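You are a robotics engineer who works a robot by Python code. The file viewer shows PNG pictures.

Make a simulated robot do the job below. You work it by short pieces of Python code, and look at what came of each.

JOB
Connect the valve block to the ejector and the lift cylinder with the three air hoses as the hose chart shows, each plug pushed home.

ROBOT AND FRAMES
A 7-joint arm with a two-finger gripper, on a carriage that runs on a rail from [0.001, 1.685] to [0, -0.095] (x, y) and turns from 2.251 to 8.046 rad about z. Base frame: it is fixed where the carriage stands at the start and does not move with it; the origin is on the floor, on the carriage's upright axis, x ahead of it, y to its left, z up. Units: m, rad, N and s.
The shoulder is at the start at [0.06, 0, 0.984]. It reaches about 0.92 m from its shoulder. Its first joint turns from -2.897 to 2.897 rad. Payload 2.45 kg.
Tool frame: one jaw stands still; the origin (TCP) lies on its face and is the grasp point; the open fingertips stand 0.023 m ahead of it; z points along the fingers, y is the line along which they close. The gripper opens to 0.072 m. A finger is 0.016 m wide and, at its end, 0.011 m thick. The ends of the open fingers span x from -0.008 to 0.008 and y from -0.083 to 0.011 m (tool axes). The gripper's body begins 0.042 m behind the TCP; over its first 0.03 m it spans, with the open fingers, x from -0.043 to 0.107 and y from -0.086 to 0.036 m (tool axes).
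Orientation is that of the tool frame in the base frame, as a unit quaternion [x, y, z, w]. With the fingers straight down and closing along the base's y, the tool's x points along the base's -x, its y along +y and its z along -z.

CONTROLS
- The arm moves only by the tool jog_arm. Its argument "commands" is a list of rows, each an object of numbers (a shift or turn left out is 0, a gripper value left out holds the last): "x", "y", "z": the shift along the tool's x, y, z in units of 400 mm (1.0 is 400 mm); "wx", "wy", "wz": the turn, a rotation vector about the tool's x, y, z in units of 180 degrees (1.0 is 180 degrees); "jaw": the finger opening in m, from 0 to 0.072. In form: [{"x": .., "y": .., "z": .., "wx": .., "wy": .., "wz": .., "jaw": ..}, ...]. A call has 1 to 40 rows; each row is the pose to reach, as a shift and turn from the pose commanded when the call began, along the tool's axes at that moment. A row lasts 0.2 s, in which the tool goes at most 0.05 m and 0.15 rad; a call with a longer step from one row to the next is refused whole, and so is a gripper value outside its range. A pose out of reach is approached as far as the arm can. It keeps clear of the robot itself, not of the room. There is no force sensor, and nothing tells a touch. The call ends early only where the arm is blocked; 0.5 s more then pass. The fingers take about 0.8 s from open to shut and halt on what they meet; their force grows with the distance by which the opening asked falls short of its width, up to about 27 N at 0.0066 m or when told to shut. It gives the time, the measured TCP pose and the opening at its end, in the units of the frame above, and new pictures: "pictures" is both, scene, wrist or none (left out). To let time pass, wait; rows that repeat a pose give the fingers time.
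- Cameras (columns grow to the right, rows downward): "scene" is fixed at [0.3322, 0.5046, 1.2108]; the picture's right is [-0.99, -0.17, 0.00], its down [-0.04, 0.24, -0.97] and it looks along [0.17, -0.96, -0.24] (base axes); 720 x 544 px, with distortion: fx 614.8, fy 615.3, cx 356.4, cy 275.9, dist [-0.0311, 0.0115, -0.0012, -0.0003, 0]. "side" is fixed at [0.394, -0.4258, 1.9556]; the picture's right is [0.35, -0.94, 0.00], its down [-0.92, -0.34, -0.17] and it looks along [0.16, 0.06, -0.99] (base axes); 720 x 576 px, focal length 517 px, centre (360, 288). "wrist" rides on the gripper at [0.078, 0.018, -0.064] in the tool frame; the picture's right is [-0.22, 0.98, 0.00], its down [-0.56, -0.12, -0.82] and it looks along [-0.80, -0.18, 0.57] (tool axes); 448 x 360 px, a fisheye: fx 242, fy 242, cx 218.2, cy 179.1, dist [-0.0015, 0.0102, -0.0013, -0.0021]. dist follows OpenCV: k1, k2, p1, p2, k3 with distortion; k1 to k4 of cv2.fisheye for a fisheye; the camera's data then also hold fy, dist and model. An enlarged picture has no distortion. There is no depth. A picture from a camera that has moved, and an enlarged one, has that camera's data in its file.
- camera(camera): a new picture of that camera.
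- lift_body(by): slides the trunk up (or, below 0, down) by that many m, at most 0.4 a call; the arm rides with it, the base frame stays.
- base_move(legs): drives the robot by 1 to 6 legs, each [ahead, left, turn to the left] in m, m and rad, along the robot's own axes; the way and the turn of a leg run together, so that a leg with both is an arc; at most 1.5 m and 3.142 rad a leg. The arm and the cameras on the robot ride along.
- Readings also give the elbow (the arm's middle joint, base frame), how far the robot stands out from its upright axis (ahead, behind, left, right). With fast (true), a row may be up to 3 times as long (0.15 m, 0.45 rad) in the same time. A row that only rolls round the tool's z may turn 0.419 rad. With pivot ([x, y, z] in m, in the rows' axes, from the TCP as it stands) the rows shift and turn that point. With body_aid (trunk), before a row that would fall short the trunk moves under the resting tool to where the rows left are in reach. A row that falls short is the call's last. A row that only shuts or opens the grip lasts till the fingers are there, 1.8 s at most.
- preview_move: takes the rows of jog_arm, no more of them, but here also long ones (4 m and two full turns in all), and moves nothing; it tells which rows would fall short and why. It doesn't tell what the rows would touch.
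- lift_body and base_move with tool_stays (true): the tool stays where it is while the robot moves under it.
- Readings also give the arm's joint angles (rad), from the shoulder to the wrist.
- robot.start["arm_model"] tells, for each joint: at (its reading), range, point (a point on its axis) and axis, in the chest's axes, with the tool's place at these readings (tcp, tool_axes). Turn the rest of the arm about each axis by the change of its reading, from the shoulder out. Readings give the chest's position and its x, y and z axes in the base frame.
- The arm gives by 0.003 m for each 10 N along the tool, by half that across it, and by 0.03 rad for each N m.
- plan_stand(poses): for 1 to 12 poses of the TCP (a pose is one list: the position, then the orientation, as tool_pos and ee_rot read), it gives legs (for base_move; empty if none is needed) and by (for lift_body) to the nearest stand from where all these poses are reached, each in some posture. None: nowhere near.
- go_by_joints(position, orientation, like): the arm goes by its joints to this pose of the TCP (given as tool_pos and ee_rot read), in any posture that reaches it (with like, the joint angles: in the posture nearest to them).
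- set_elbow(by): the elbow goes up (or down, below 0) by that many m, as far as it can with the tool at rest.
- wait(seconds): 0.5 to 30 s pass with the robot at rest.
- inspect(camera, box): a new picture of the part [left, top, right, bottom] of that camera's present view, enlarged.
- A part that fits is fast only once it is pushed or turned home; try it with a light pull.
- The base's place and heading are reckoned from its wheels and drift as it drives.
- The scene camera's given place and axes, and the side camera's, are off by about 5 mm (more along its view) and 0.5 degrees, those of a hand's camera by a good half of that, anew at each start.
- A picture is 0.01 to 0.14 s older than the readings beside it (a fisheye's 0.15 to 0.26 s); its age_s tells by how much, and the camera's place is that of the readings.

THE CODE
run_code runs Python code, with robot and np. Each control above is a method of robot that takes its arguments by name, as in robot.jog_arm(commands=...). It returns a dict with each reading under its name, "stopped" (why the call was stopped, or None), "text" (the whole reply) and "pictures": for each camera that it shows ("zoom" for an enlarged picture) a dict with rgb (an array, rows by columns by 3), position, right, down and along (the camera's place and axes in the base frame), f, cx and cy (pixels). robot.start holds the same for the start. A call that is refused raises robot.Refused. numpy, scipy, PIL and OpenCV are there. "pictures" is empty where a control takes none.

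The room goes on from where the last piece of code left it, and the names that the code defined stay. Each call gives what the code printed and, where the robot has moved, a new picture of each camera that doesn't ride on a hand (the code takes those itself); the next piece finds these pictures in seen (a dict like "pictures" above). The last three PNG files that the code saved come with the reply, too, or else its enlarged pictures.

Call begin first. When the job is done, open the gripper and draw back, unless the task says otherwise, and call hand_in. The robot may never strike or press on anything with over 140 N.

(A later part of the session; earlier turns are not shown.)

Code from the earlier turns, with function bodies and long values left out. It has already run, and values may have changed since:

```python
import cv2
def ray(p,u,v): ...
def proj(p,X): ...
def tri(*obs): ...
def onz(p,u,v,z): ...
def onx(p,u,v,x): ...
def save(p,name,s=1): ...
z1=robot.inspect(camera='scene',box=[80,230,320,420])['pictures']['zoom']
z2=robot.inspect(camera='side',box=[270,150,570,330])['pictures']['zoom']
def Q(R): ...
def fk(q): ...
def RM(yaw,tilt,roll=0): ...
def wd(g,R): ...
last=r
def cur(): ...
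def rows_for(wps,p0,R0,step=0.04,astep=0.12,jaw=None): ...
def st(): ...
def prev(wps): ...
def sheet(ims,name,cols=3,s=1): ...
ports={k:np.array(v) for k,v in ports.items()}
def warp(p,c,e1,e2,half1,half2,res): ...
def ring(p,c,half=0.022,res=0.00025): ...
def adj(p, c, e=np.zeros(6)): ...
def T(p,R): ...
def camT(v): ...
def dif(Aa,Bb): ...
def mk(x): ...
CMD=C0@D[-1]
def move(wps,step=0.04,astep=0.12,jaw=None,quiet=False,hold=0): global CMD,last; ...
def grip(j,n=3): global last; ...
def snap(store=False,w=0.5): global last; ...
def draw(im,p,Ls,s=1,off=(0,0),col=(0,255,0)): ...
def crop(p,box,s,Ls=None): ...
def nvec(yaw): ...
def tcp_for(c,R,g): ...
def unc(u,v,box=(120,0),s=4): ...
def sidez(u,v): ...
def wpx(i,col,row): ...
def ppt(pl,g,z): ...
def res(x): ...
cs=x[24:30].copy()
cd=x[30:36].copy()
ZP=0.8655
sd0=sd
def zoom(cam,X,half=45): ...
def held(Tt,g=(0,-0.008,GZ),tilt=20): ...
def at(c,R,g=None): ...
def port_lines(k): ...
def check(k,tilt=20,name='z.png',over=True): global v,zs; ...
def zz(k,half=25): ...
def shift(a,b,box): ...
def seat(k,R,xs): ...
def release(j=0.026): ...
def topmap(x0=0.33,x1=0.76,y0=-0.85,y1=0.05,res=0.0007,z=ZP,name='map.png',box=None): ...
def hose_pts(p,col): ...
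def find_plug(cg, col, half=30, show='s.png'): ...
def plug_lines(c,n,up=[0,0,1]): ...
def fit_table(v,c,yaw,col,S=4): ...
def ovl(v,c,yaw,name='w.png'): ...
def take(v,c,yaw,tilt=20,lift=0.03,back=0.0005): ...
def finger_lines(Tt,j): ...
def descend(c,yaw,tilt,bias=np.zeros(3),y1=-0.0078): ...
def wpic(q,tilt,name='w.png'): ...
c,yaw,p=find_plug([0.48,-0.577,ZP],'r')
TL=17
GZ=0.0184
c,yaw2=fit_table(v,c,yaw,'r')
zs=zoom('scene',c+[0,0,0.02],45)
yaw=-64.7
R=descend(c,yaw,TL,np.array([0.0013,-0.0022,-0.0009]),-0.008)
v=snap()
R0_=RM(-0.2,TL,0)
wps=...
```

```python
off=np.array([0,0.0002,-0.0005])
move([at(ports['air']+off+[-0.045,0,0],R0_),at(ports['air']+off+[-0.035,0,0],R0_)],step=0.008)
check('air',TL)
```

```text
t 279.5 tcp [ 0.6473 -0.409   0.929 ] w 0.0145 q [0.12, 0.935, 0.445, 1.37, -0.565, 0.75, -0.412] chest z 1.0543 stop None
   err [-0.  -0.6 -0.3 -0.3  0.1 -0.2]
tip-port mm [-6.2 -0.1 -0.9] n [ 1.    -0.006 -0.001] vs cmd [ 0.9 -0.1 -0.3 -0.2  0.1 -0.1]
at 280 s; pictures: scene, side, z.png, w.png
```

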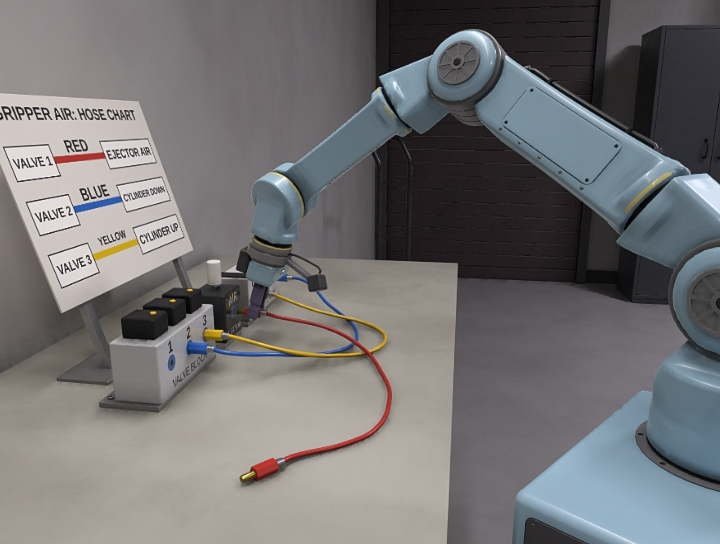

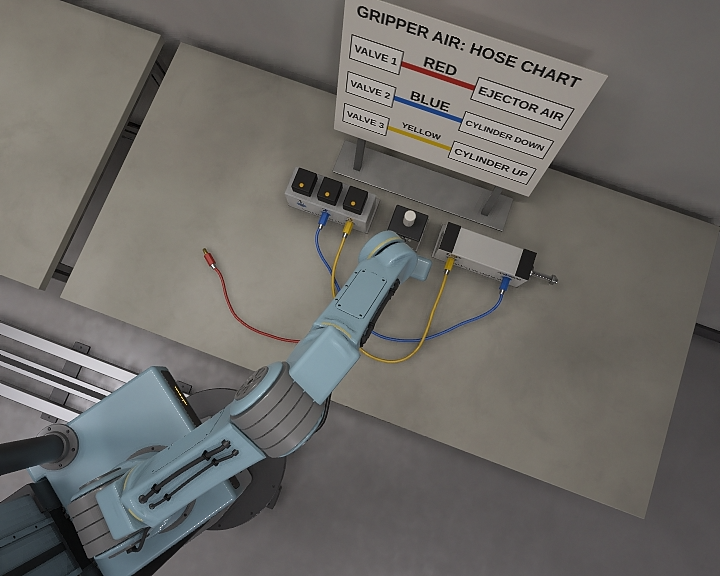

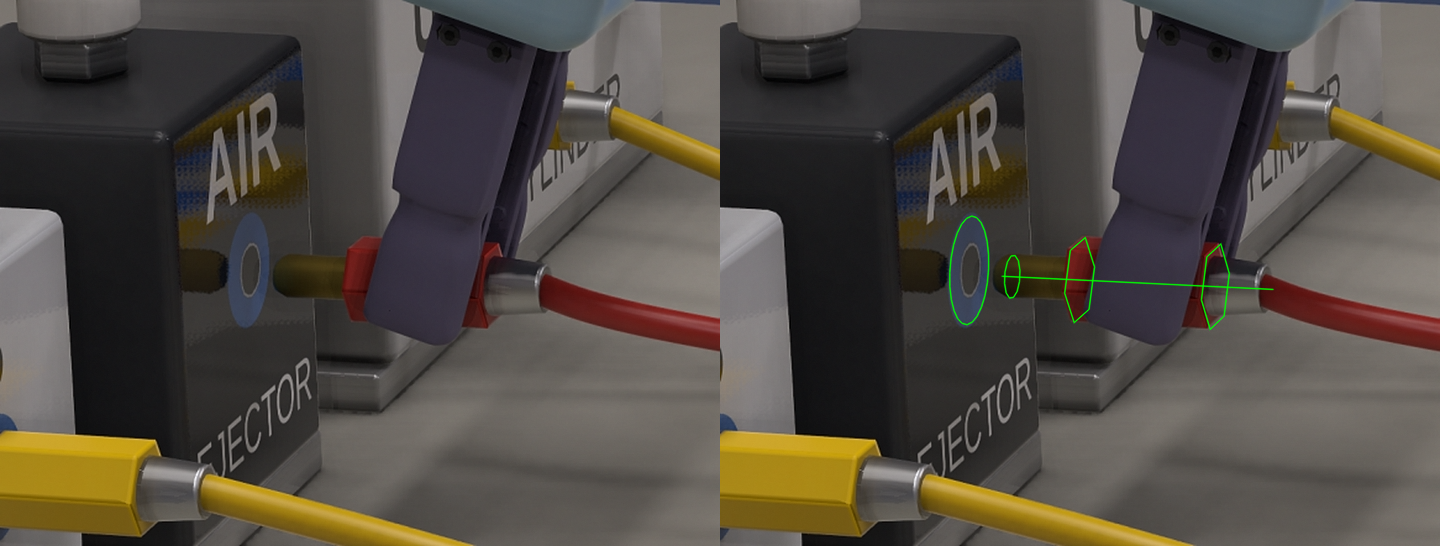

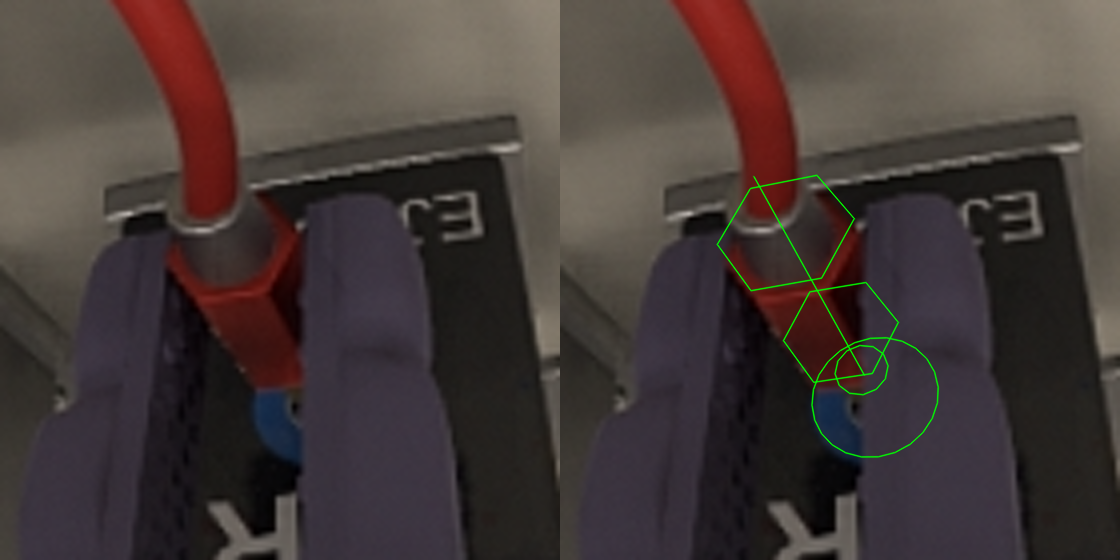

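```python
off=np.array([0,0.0003,0.0001])
move([at(ports['air']+off+[-0.033,0,0],R0_),at(ports['air']+off+[-0.021,0,0],R0_)],step=0.002)
check('air',TL)
save(zoom('scene',ports['air']+[-0.005,0,0.045],60),'c.png')
```

```text
t 282.2 tcp [ 0.6612 -0.4088  0.9298] w 0.0145 q [0.099, 0.962, 0.443, 1.306, -0.572, 0.796, -0.429] chest z 1.0543 stop None
   err [-0.1 -0.5 -0.1  0.1  0.3 -0.3]
tip-port mm [ 6.7 -0.6  0.5] n [ 1.    -0.005 -0.005] vs cmd [-0.2 -0.7  0.5 -0.2  0.3 -0.1]
at 283 s; pictures: scene, side, z.png, w.png, c.png
```

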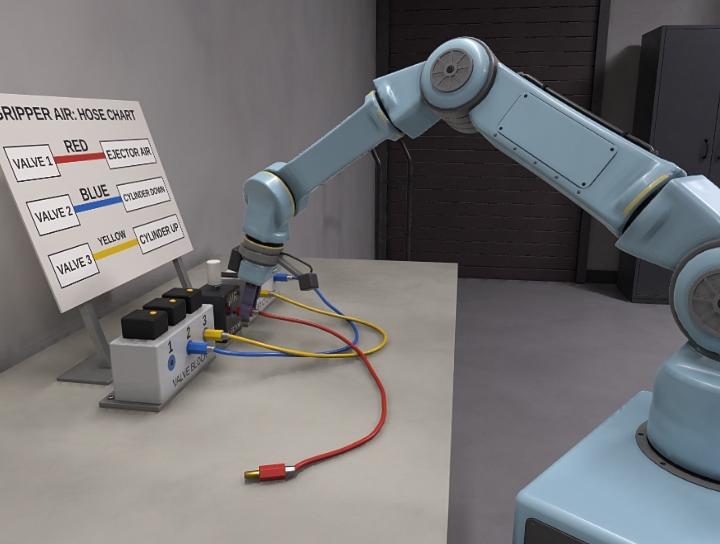

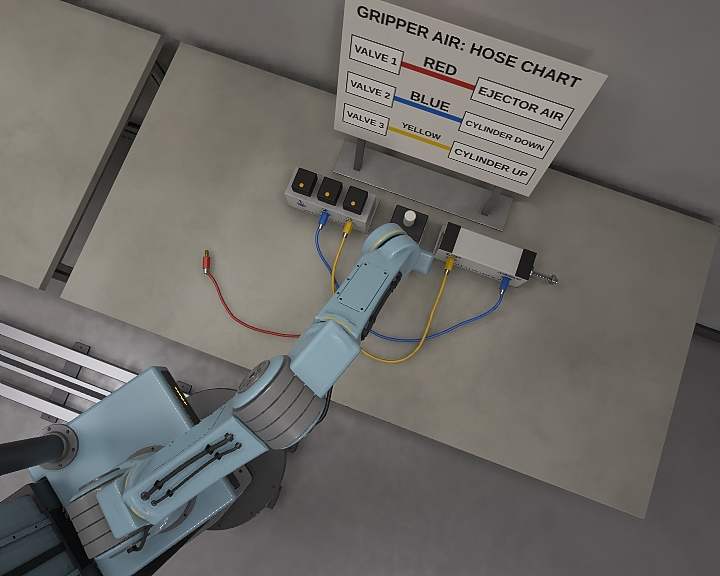

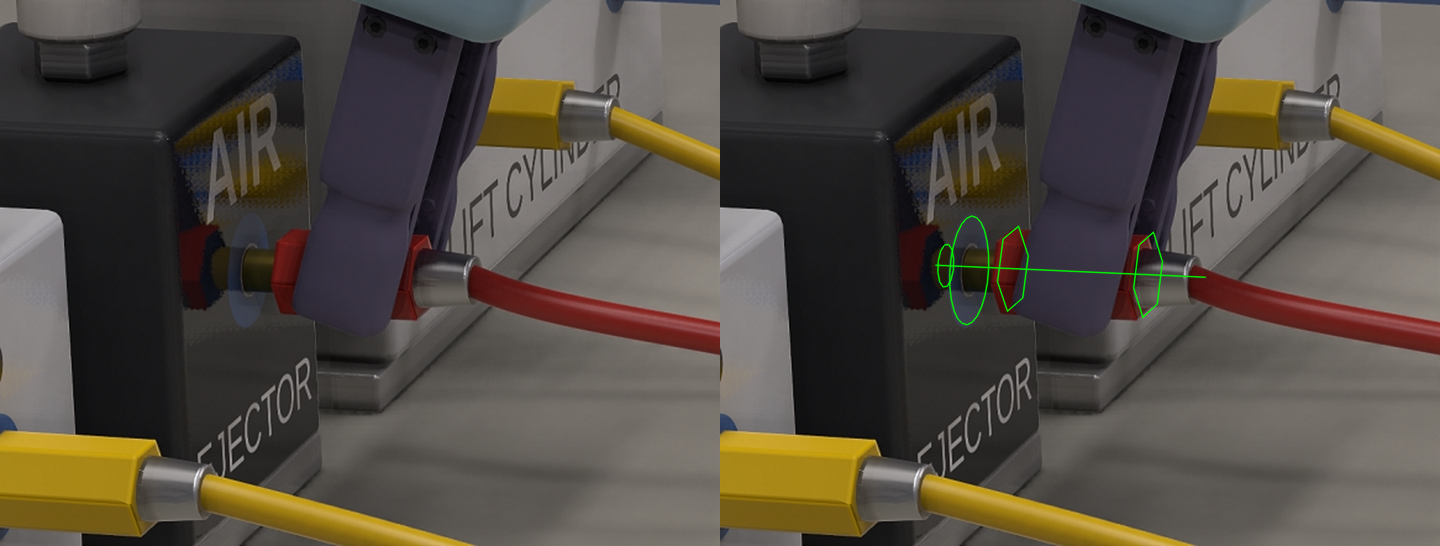

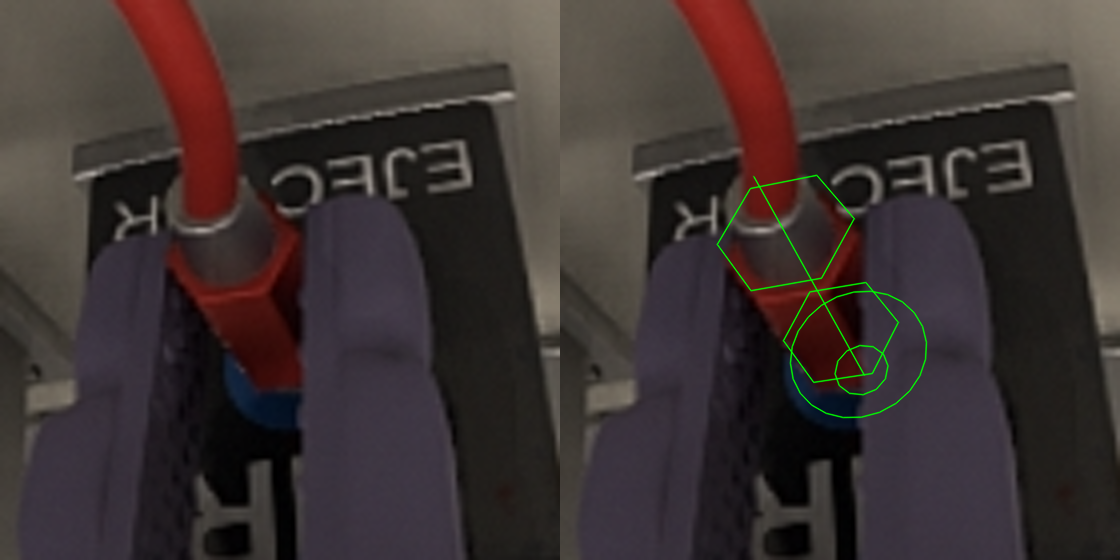

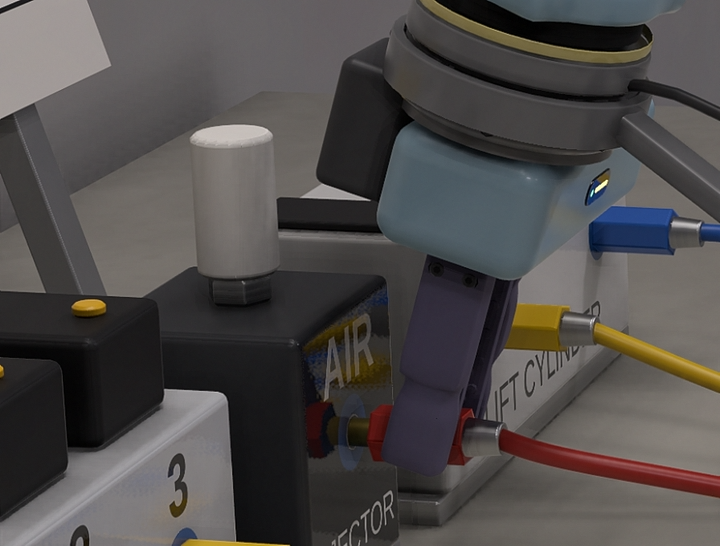

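```python
o=seat('air',R0_,[-0.0145,-0.0105,-0.0085,-0.007,-0.0175,-0.009,-0.014])
sheet([q['rgb'] for q in (o[3],o[-1])],'z.png',2)
```

```text
cmd x -0.0145 give mm [-4.7 -0.4 -1. ] plug moved in mm 0.0 down 0.0 1.0 jaw 0.0145
cmd x -0.0105 give mm [-2.7 -0.4 -1.1] plug moved in mm 4.58 down -0.35 0.93 jaw 0.0145
cmd x -0.0085 give mm [-6.1 -0.9  0.4] plug moved in mm 4.58 down -0.35 0.98 jaw 0.0145
cmd x -0.007 give mm [-7.   0.  -0.7] plug moved in mm 4.58 down -0.35 0.98 jaw 0.0145
cmd x -0.0175 give mm [ 4.   0.2 -1.5] plug moved in mm 4.47 down 0.47 0.98 jaw 0.0145
cmd x -0.009 give mm [-3.8  0.6  0.5] plug moved in mm 4.58 down -0.12 0.98 jaw 0.0145
cmd x -0.014 give mm [ 0.3 -0.9 -0.6] plug moved in mm 4.47 down 0.12 0.98 jaw 0.0145
at 293 s; pictures: scene, side, z.png
```

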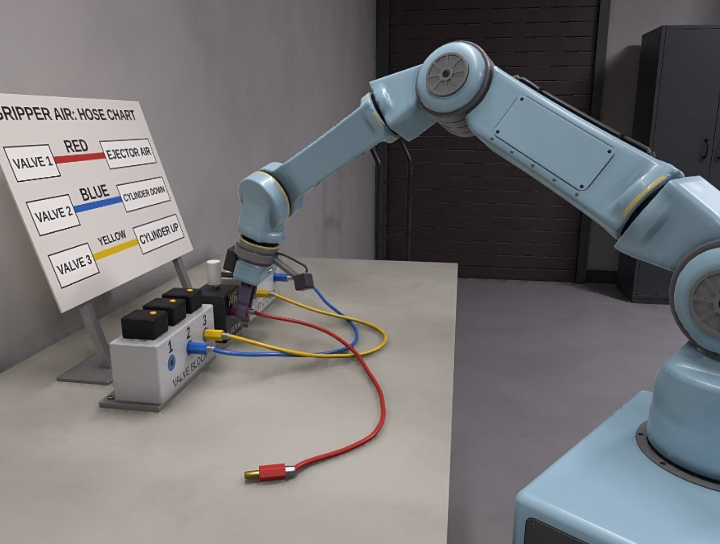

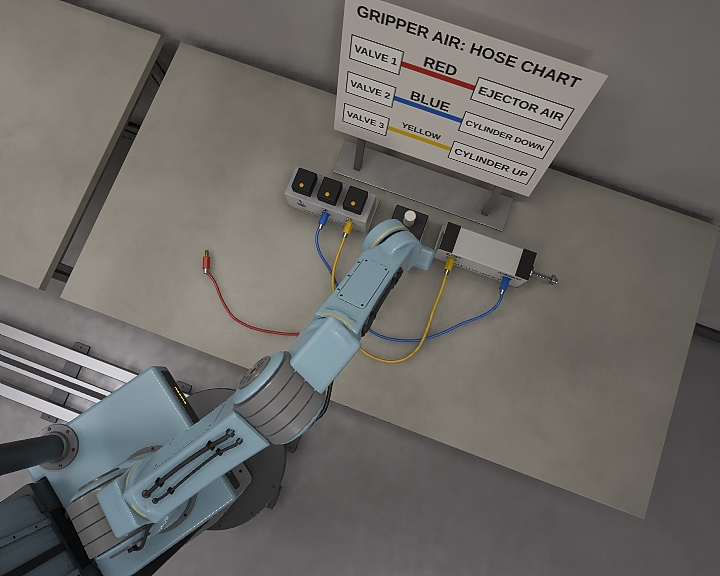

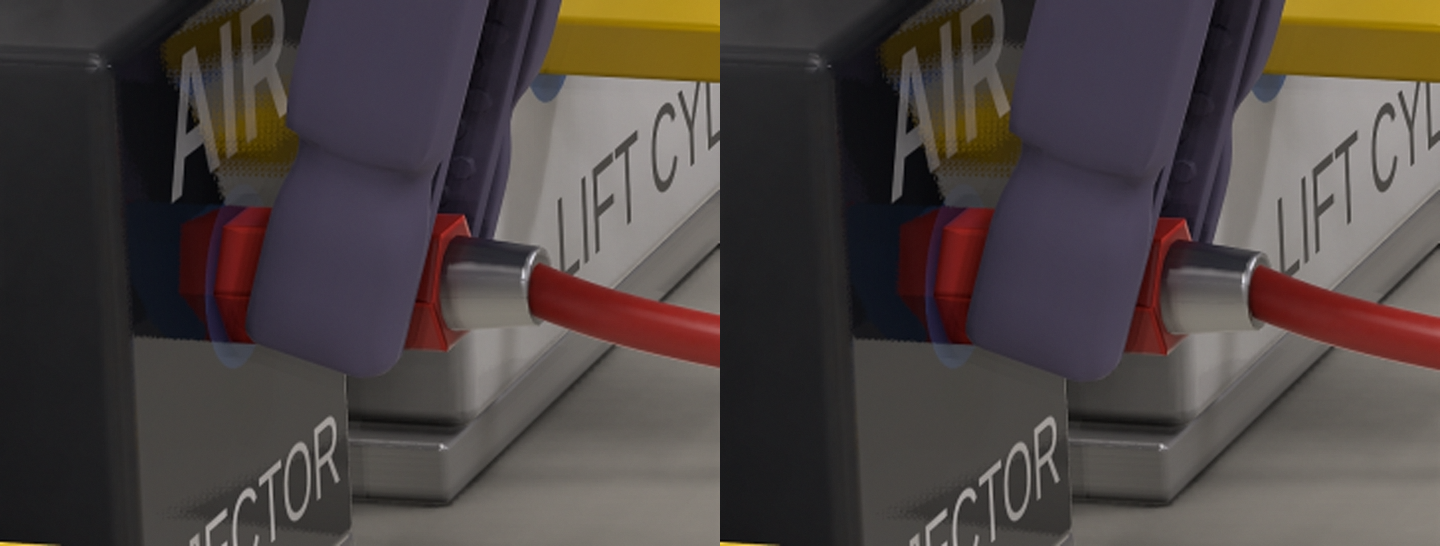

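```python
release()
move([([0.57,-0.36,1.04],RM(0,17))])
cg=onz(adj(sd0,cd),207,262,ZP);print(cg)
def hose_pts(p,col):
    hsv=cv2.cvtColor(p['rgb'],cv2.COLOR_RGB2HSV).astype(int);h,s_,vv=hsv[...,0],hsv[...,1],hsv[...,2]
    return {'y':(h>17)&(h<32)&(s_>150)&(vv>70),'b':(h>100)&(h<116)&(s_>130)&(vv>50),'r':((h<6)|(h>174))&(s_>100)&(vv>40)}[col]
c,yaw,p=find_plug(cg,'r')
if abs(yaw)>90: yaw=(yaw+360)%360-180
save(draw(p['rgb'].copy(),p,plug_lines(c,nvec(yaw))),'s.png')
R=RM(yaw,TL);grip(0.03,2)
wps=[([0.52,-0.15,1.03],RM(15,17)),(tcp_for(c+[0,0,0.09],R,[0,-0.013,GZ]),R),(tcp_for(c+[0,0,0.016],R,[0,-0.013,GZ]),R)]
move(wps,step=0.03)
v=snap();print(dif(v['T'],CMD));c,yaw2=fit_table(v,c,yaw,'r');ovl(v,c,yaw2);print(yaw,yaw2)
print('plug in tool',(np.linalg.inv(v['T'])@np.r_[c,1])[:3]*1000)
zs=zoom('scene',c+[0,0,0.015],60);sheet([zs['rgb'],draw(zs['rgb'].copy(),zs,plug_lines(c,nvec(yaw))+finger_lines(v['T'],0.03))],'z.png',2)
```

```text
jaw 0.0255 None
t 296.2 tcp [ 0.6435 -0.4053  0.9789] w 0.0255 q [0.131, 0.857, 0.464, 1.37, -0.546, 0.833, -0.454] chest z 1.0549 stop None
   err [-0.2 -1.1  1.2 -0.2 -0.1 -0.2]
t 297.3 tcp [ 0.5695 -0.3603  1.0394] w 0.0255 q [0.234, 0.602, 0.548, 1.688, -0.501, 0.77, -0.396] chest z 1.0551 stop None
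   err [-0.5 -0.3 -0.6  0.  -0.1 -0.1]
[ 0.5106 -0.0365  0.8655]
side: centre [ 0.5093 -0.0358  0.8655] yaw -159.3 or 20.7 size 26.5 15.9
jaw 0.0297 None
t 301.7 tcp [ 0.4994 -0.0273  0.8995] w 0.0297 q [-0.695, 0.616, 0.138, 2.189, -0.614, 0.066, 0.405] chest z 1.0552 stop None
   err [-0.2 -1.8  0.4 -0.2 -0.1  0. ]
[ 0.5909 -0.9572 -1.4083 -0.2777  0.0576  0.0672]
fit along,left,yaw [ 0.5   0.39 -0.12] [ 0.5096 -0.0353  0.8655]
20.695449829101562 20.573071401930935
plug in tool [  3.9366 -11.3767  32.4891]
at 302 s; pictures: scene, side, s.png, w.png, z.png
```

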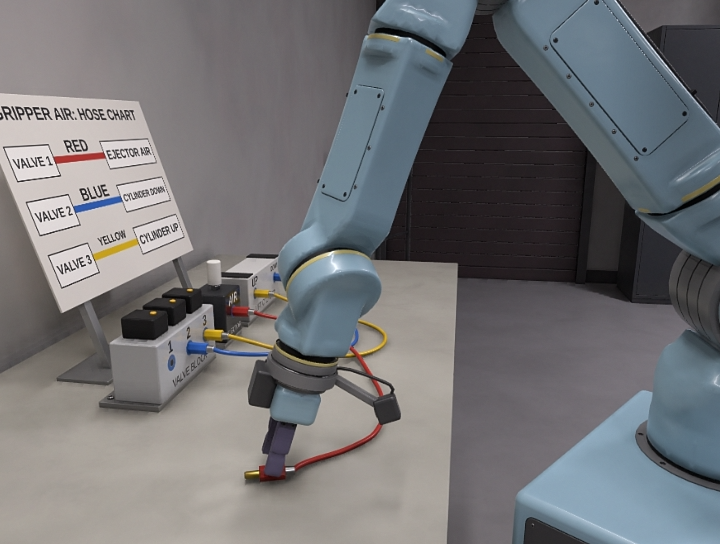

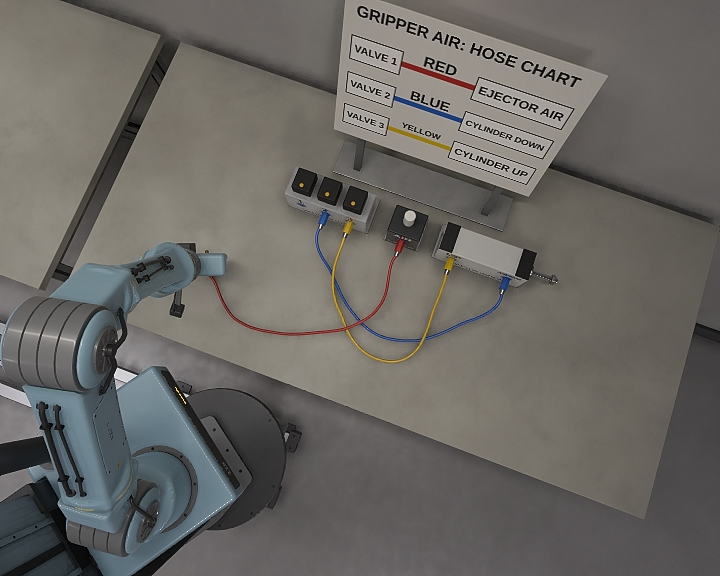

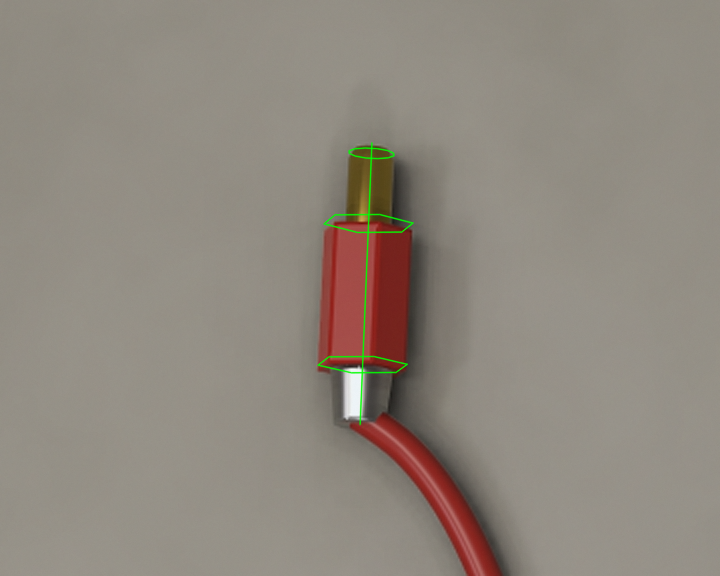

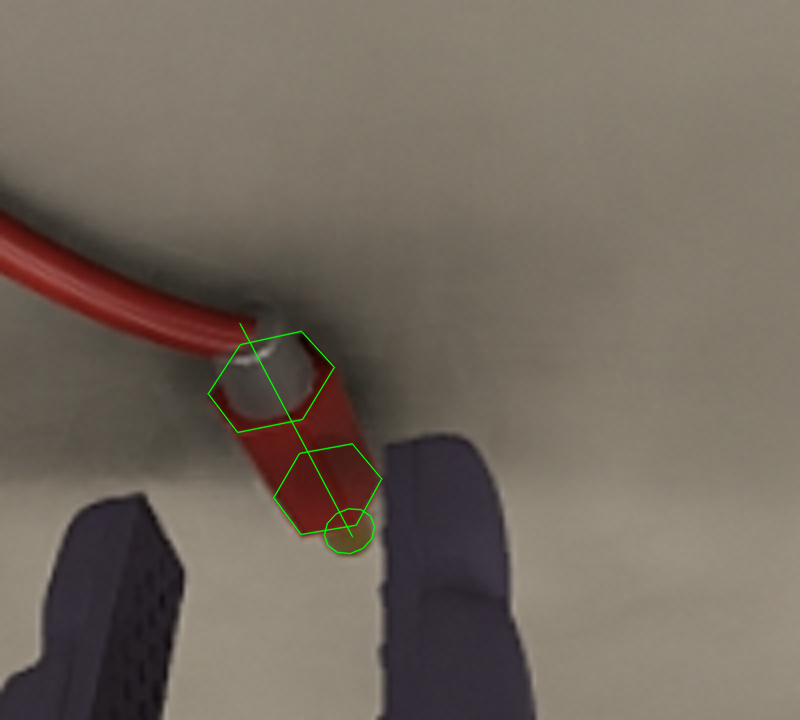

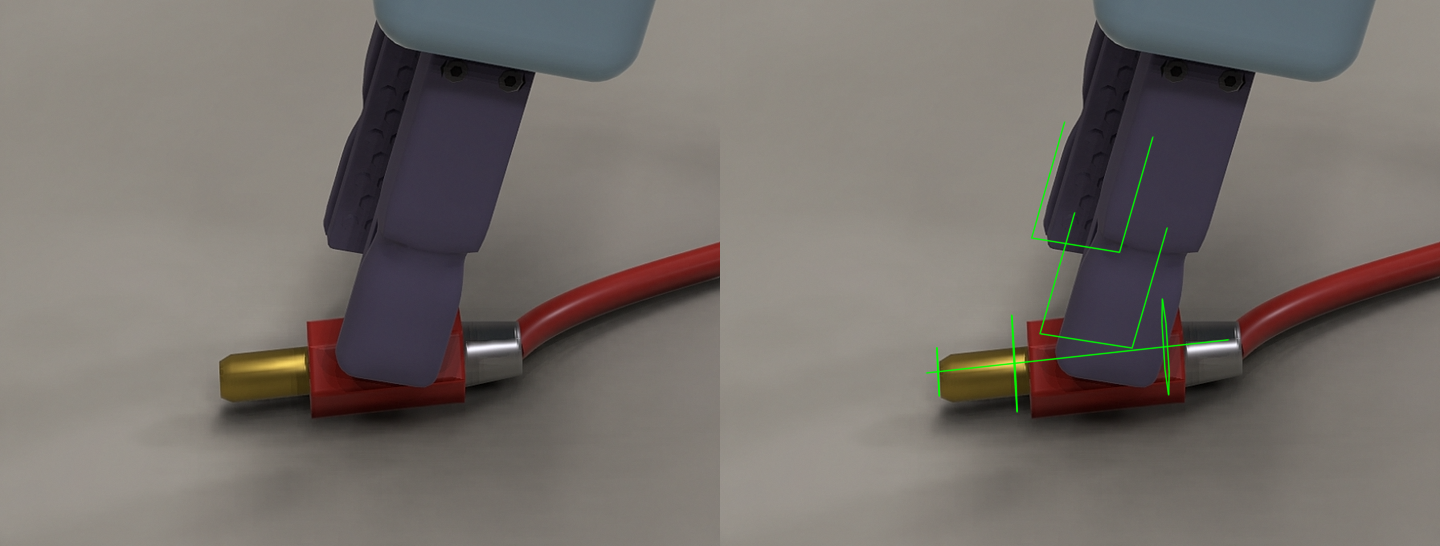

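```python
yaw=20.6;TL=15;GZ=0.0183
R=descend(c,yaw,TL,np.array([0.0008,-0.0008,-0.0004]),-0.008)
grip(0.018,2);grip(0.0,3)
G=np.array([0,-0.0072,0.0184])
v=snap();print(dif(v['T'],CMD));wpic(v,TL,'w0.png')
move([(CMD[:3,3]+[0.004,0,0.03],R)],step=0.007)
assert last['gripper_width']>0.01
R0_=RM(-0.2,TL,0)
wps=[at([0.56,-0.07,0.93],RM(15,TL)),at([0.61,-0.15,0.93],RM(5,TL)),at([0.63,-0.1909,0.914],R0_)]
move(wps,step=0.012,astep=0.07)
check('v1',TL)
```

```text
t 303.6 tcp [ 0.5015 -0.0276  0.8843] w 0.028 q [-0.679, 0.654, 0.152, 2.164, -0.62, 0.094, 0.389] chest z 1.0552 stop None
   err [-0.   1.   0.7  0.2 -0.2  0.1]
jaw 0.0175 None
jaw 0.0143 None
[-1.0001  0.1198  0.8726  0.0106 -0.0264  0.157 ]
t 308.0 tcp [ 0.5057 -0.029   0.9125] w 0.0143 q [-0.6, 0.602, 0.248, 2.147, -0.623, 0.202, 0.326] chest z 1.0552 stop None
   err [ 0.2 -0.4 -1.1  0.1 -0.1  0.2]
t 312.3 tcp [ 0.624  -0.1841  0.9309] w 0.0143 q [-0.271, 0.749, 0.328, 1.737, -0.581, 0.534, 0.124] chest z 1.0553 stop None
   err [-1.3 -0.4 -0.9 -0.1  0.1  0.3]
tip-port mm [-32.7  -0.9  -0.1] n [ 1.     0.003 -0.004] vs cmd [-2.  -1.  -2.1 -0.2  0.2  0.4]
at 313 s; pictures: scene, side, w0.png, z.png, w.png
```

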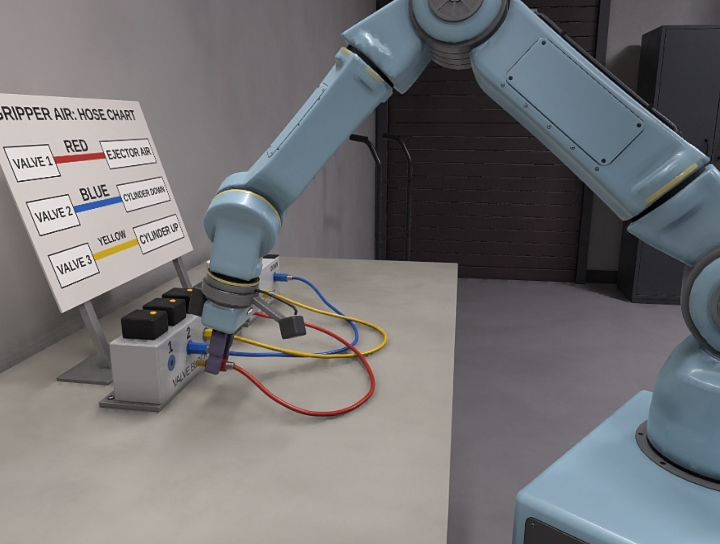

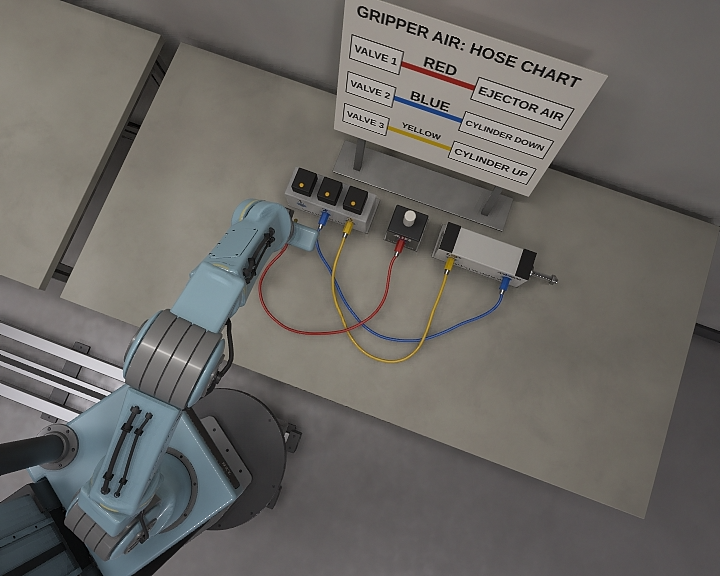

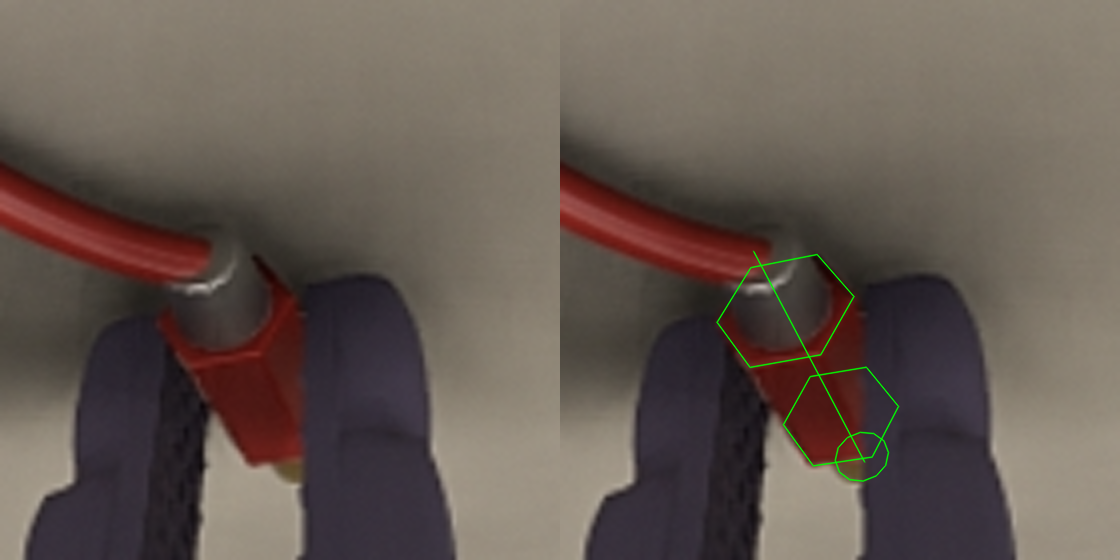

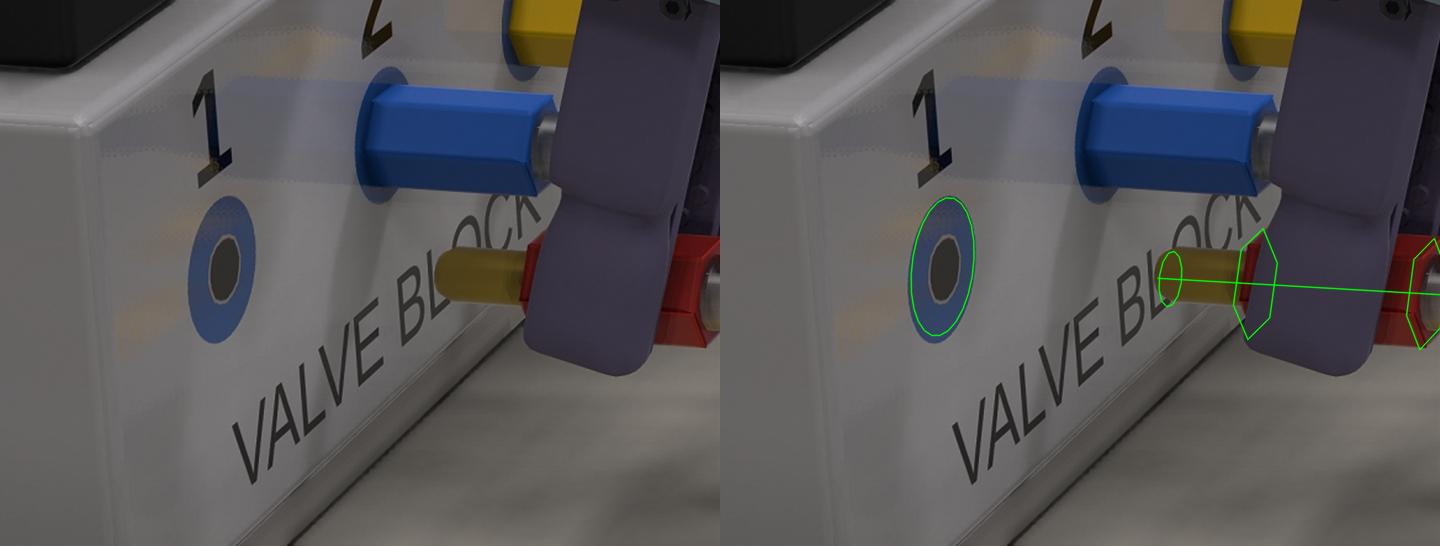

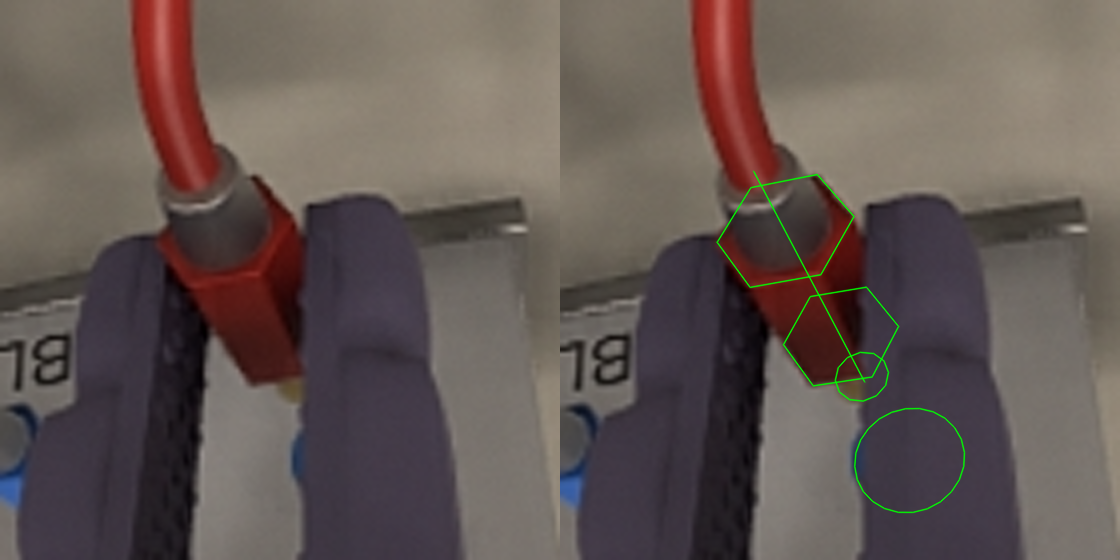

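```python
off=np.array([0,0.0004,0.0003]);R0_=RM(-0.4,TL,0)
move([at(ports['v1']+off+[-0.043,0,0],R0_),at(ports['v1']+off+[-0.032,0,0],R0_)],step=0.008)
check('v1',TL)
```

```text
t 314.0 tcp [ 0.6525 -0.1828  0.9284] w 0.0143 q [-0.29, 0.798, 0.33, 1.623, -0.585, 0.607, 0.094] chest z 1.0553 stop None
   err [ 0.5  0.5 -1.6 -0.2  0.2  0. ]
tip-port mm [-3.7  1.4 -0. ] n [ 1.    -0.007 -0.002] vs cmd [ 0.3  1.2 -0.3 -0.1  0.1  0. ]
at 314 s; pictures: scene, side, z.png, w.png
```

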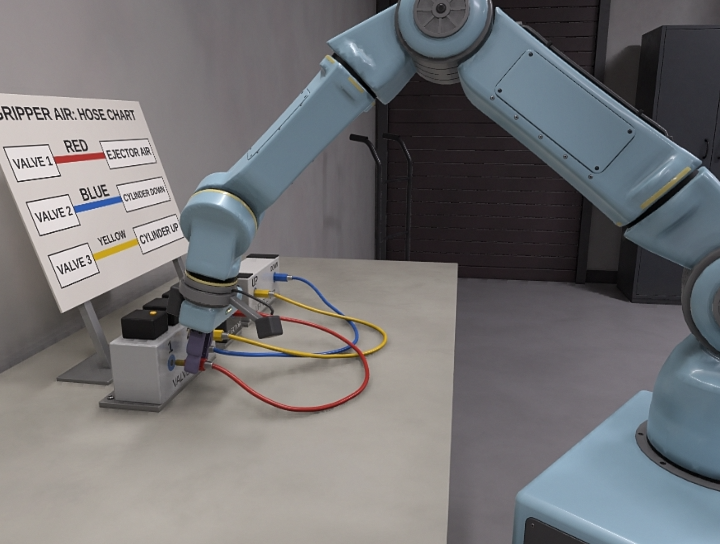

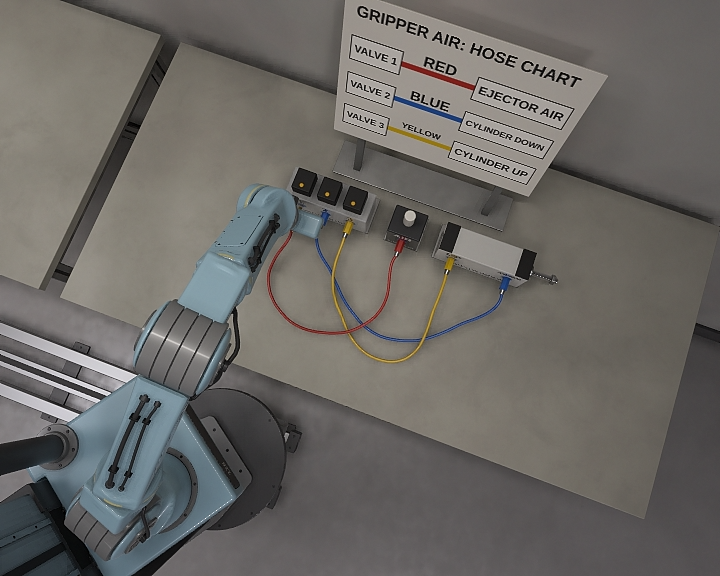

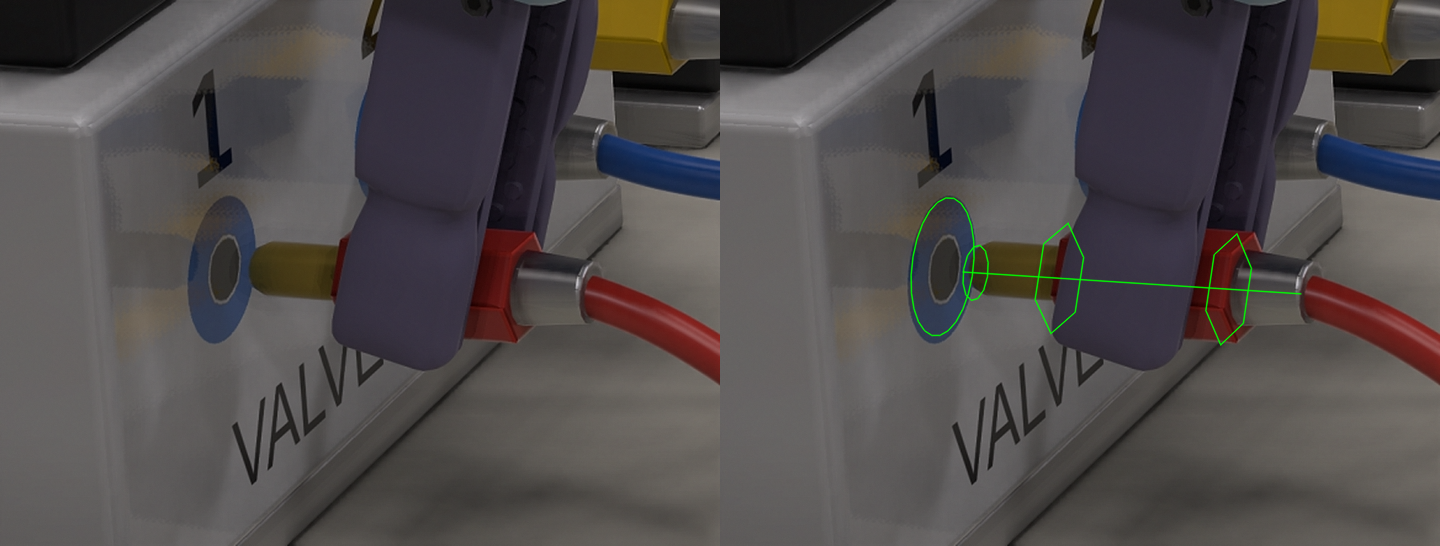

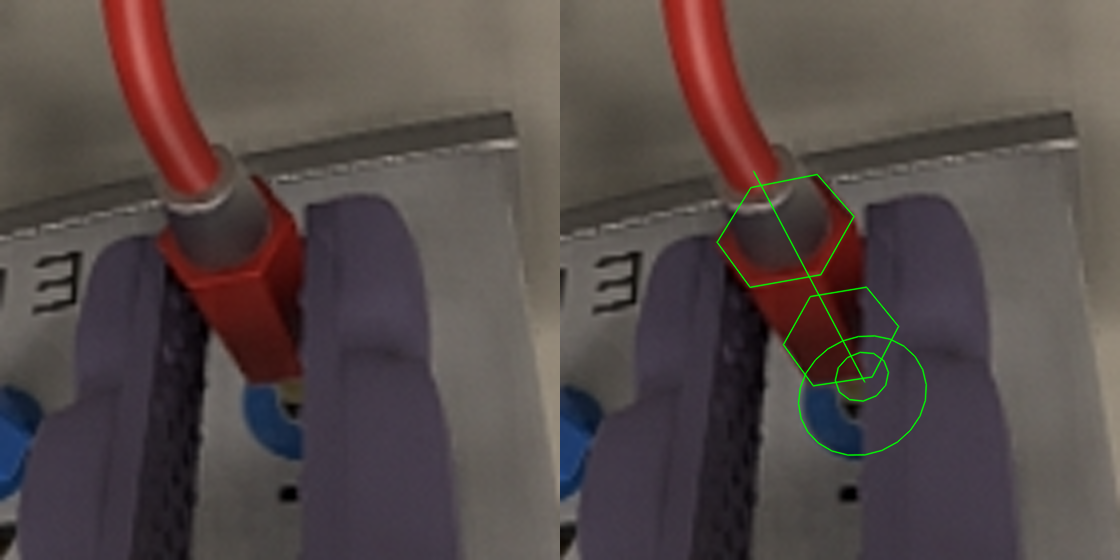

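```python
off=np.array([0,0.0004,0.0])
move([at(ports['v1']+off+[-0.030,0,0],R0_),at(ports['v1']+off+[-0.019,0,0],R0_)],step=0.002)
check('v1',TL)
```

```text
t 316.4 tcp [ 0.6645 -0.1832  0.9303] w 0.0143 q [-0.295, 0.826, 0.333, 1.567, -0.588, 0.646, 0.072] chest z 1.0552 stop None
   err [-0.5  0.1  0.6 -0.1  0.3  0. ]
tip-port mm [ 8.3  0.5 -1.2] n [ 1.    -0.009 -0.006] vs cmd [-0.6  0.3 -1.  -0.1  0.3 -0.1]
at 317 s; pictures: scene, side, z.png, w.png
```

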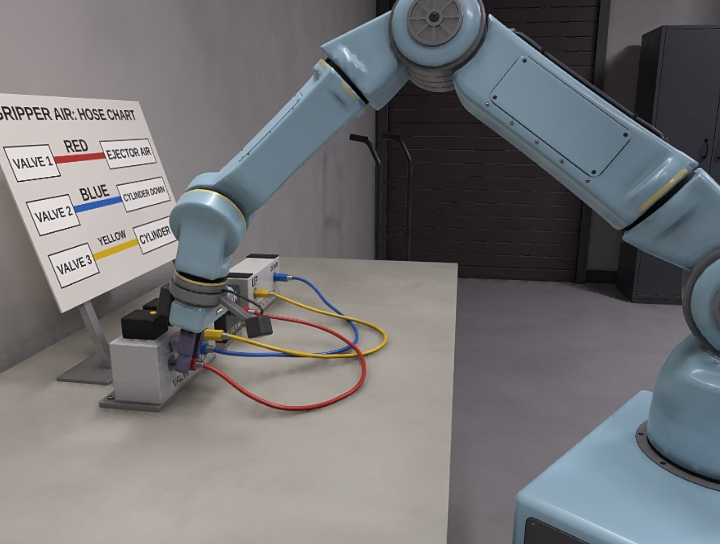

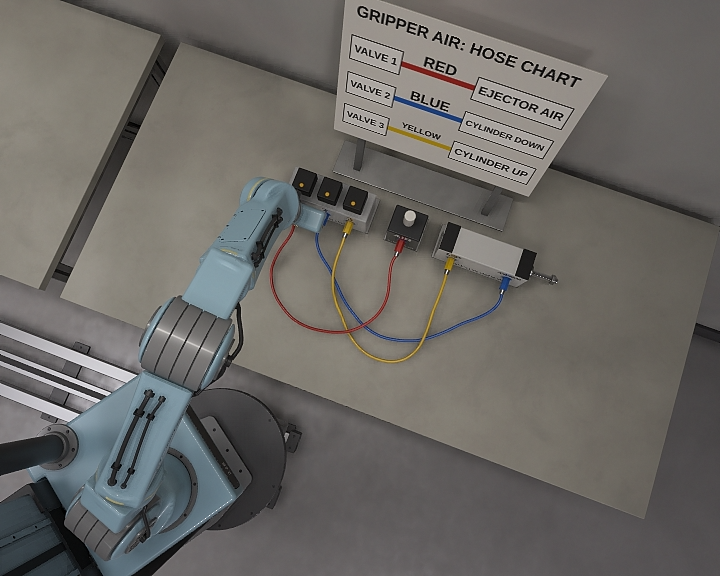

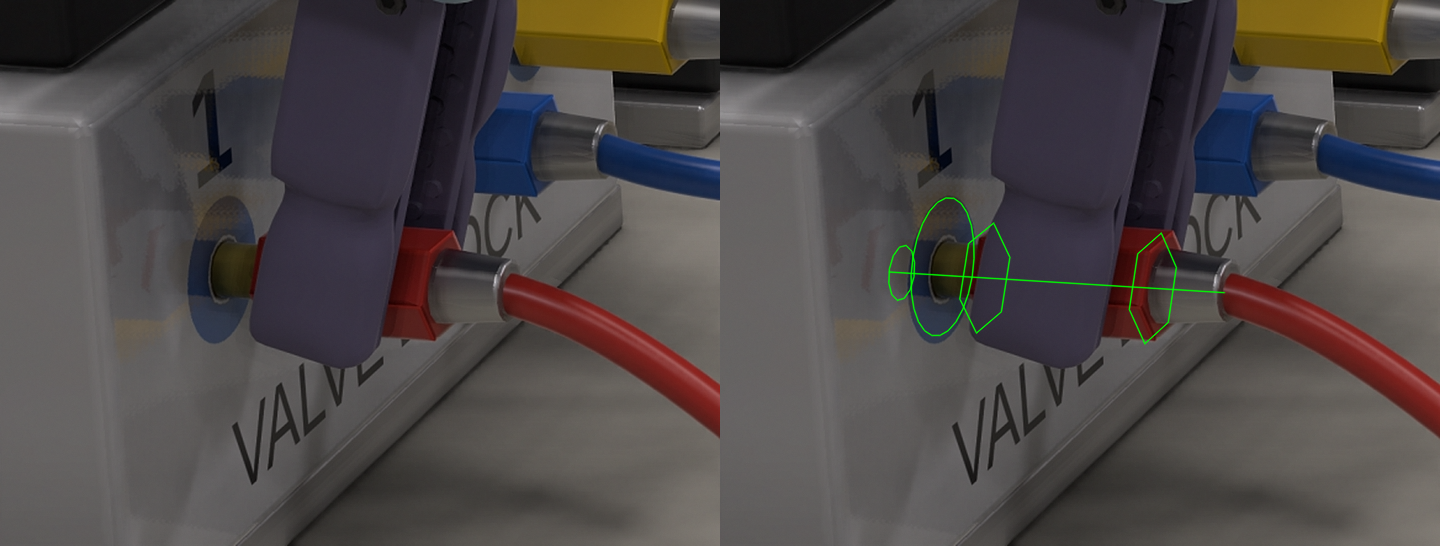

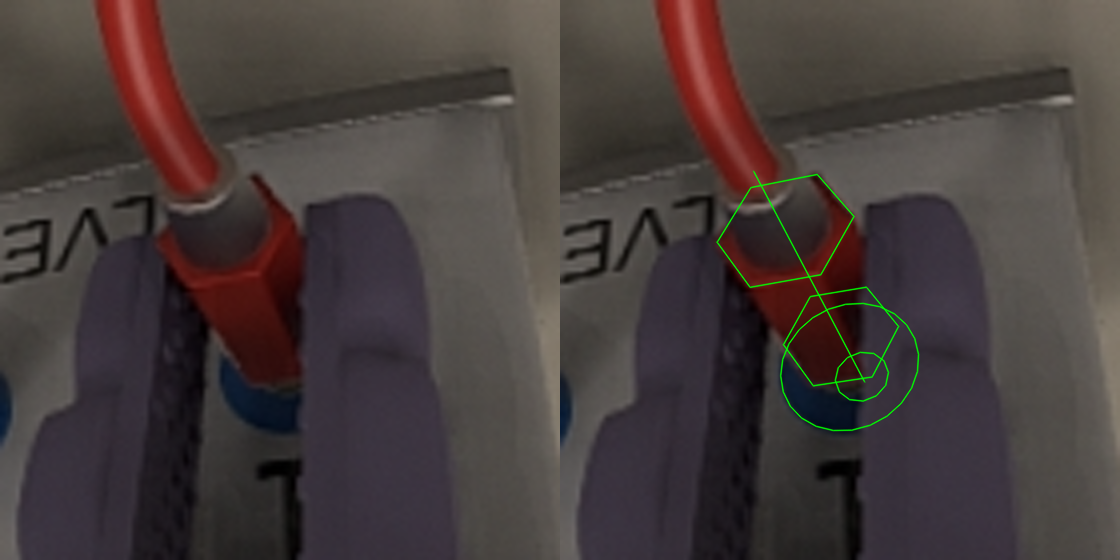

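```python
o=seat('v1',R0_,[-0.011,-0.007,-0.005,-0.004,-0.014,-0.006,-0.011])
sheet([q['rgb'] for q in (o[3],o[-1])],'z.png',2)
```

```text
cmd x -0.011 give mm [-4.6  1.5 -0.8] plug moved in mm 0.0 down 0.0 1.0 jaw 0.0143
cmd x -0.007 give mm [-4.9  0.   0.2] plug moved in mm 3.94 down -0.38 0.94 jaw 0.0143
cmd x -0.005 give mm [-4.3  0.4  0.6] plug moved in mm 3.84 down -0.48 0.96 jaw 0.0143
cmd x -0.004 give mm [-7.  1. -0.] plug moved in mm 3.94 down -0.29 0.97 jaw 0.0143
cmd x -0.014 give mm [ 1.6  0.9 -0. ] plug moved in mm 3.55 down 0.48 0.94 jaw 0.0143
cmd x -0.006 give mm [-5.2 -0.5 -0.5] plug moved in mm 3.84 down -0.1 0.96 jaw 0.0143
cmd x -0.011 give mm [-0.5 -0.8 -1.3] plug moved in mm 3.65 down 0.48 0.96 jaw 0.0143
at 328 s; pictures: scene, side, z.png
```

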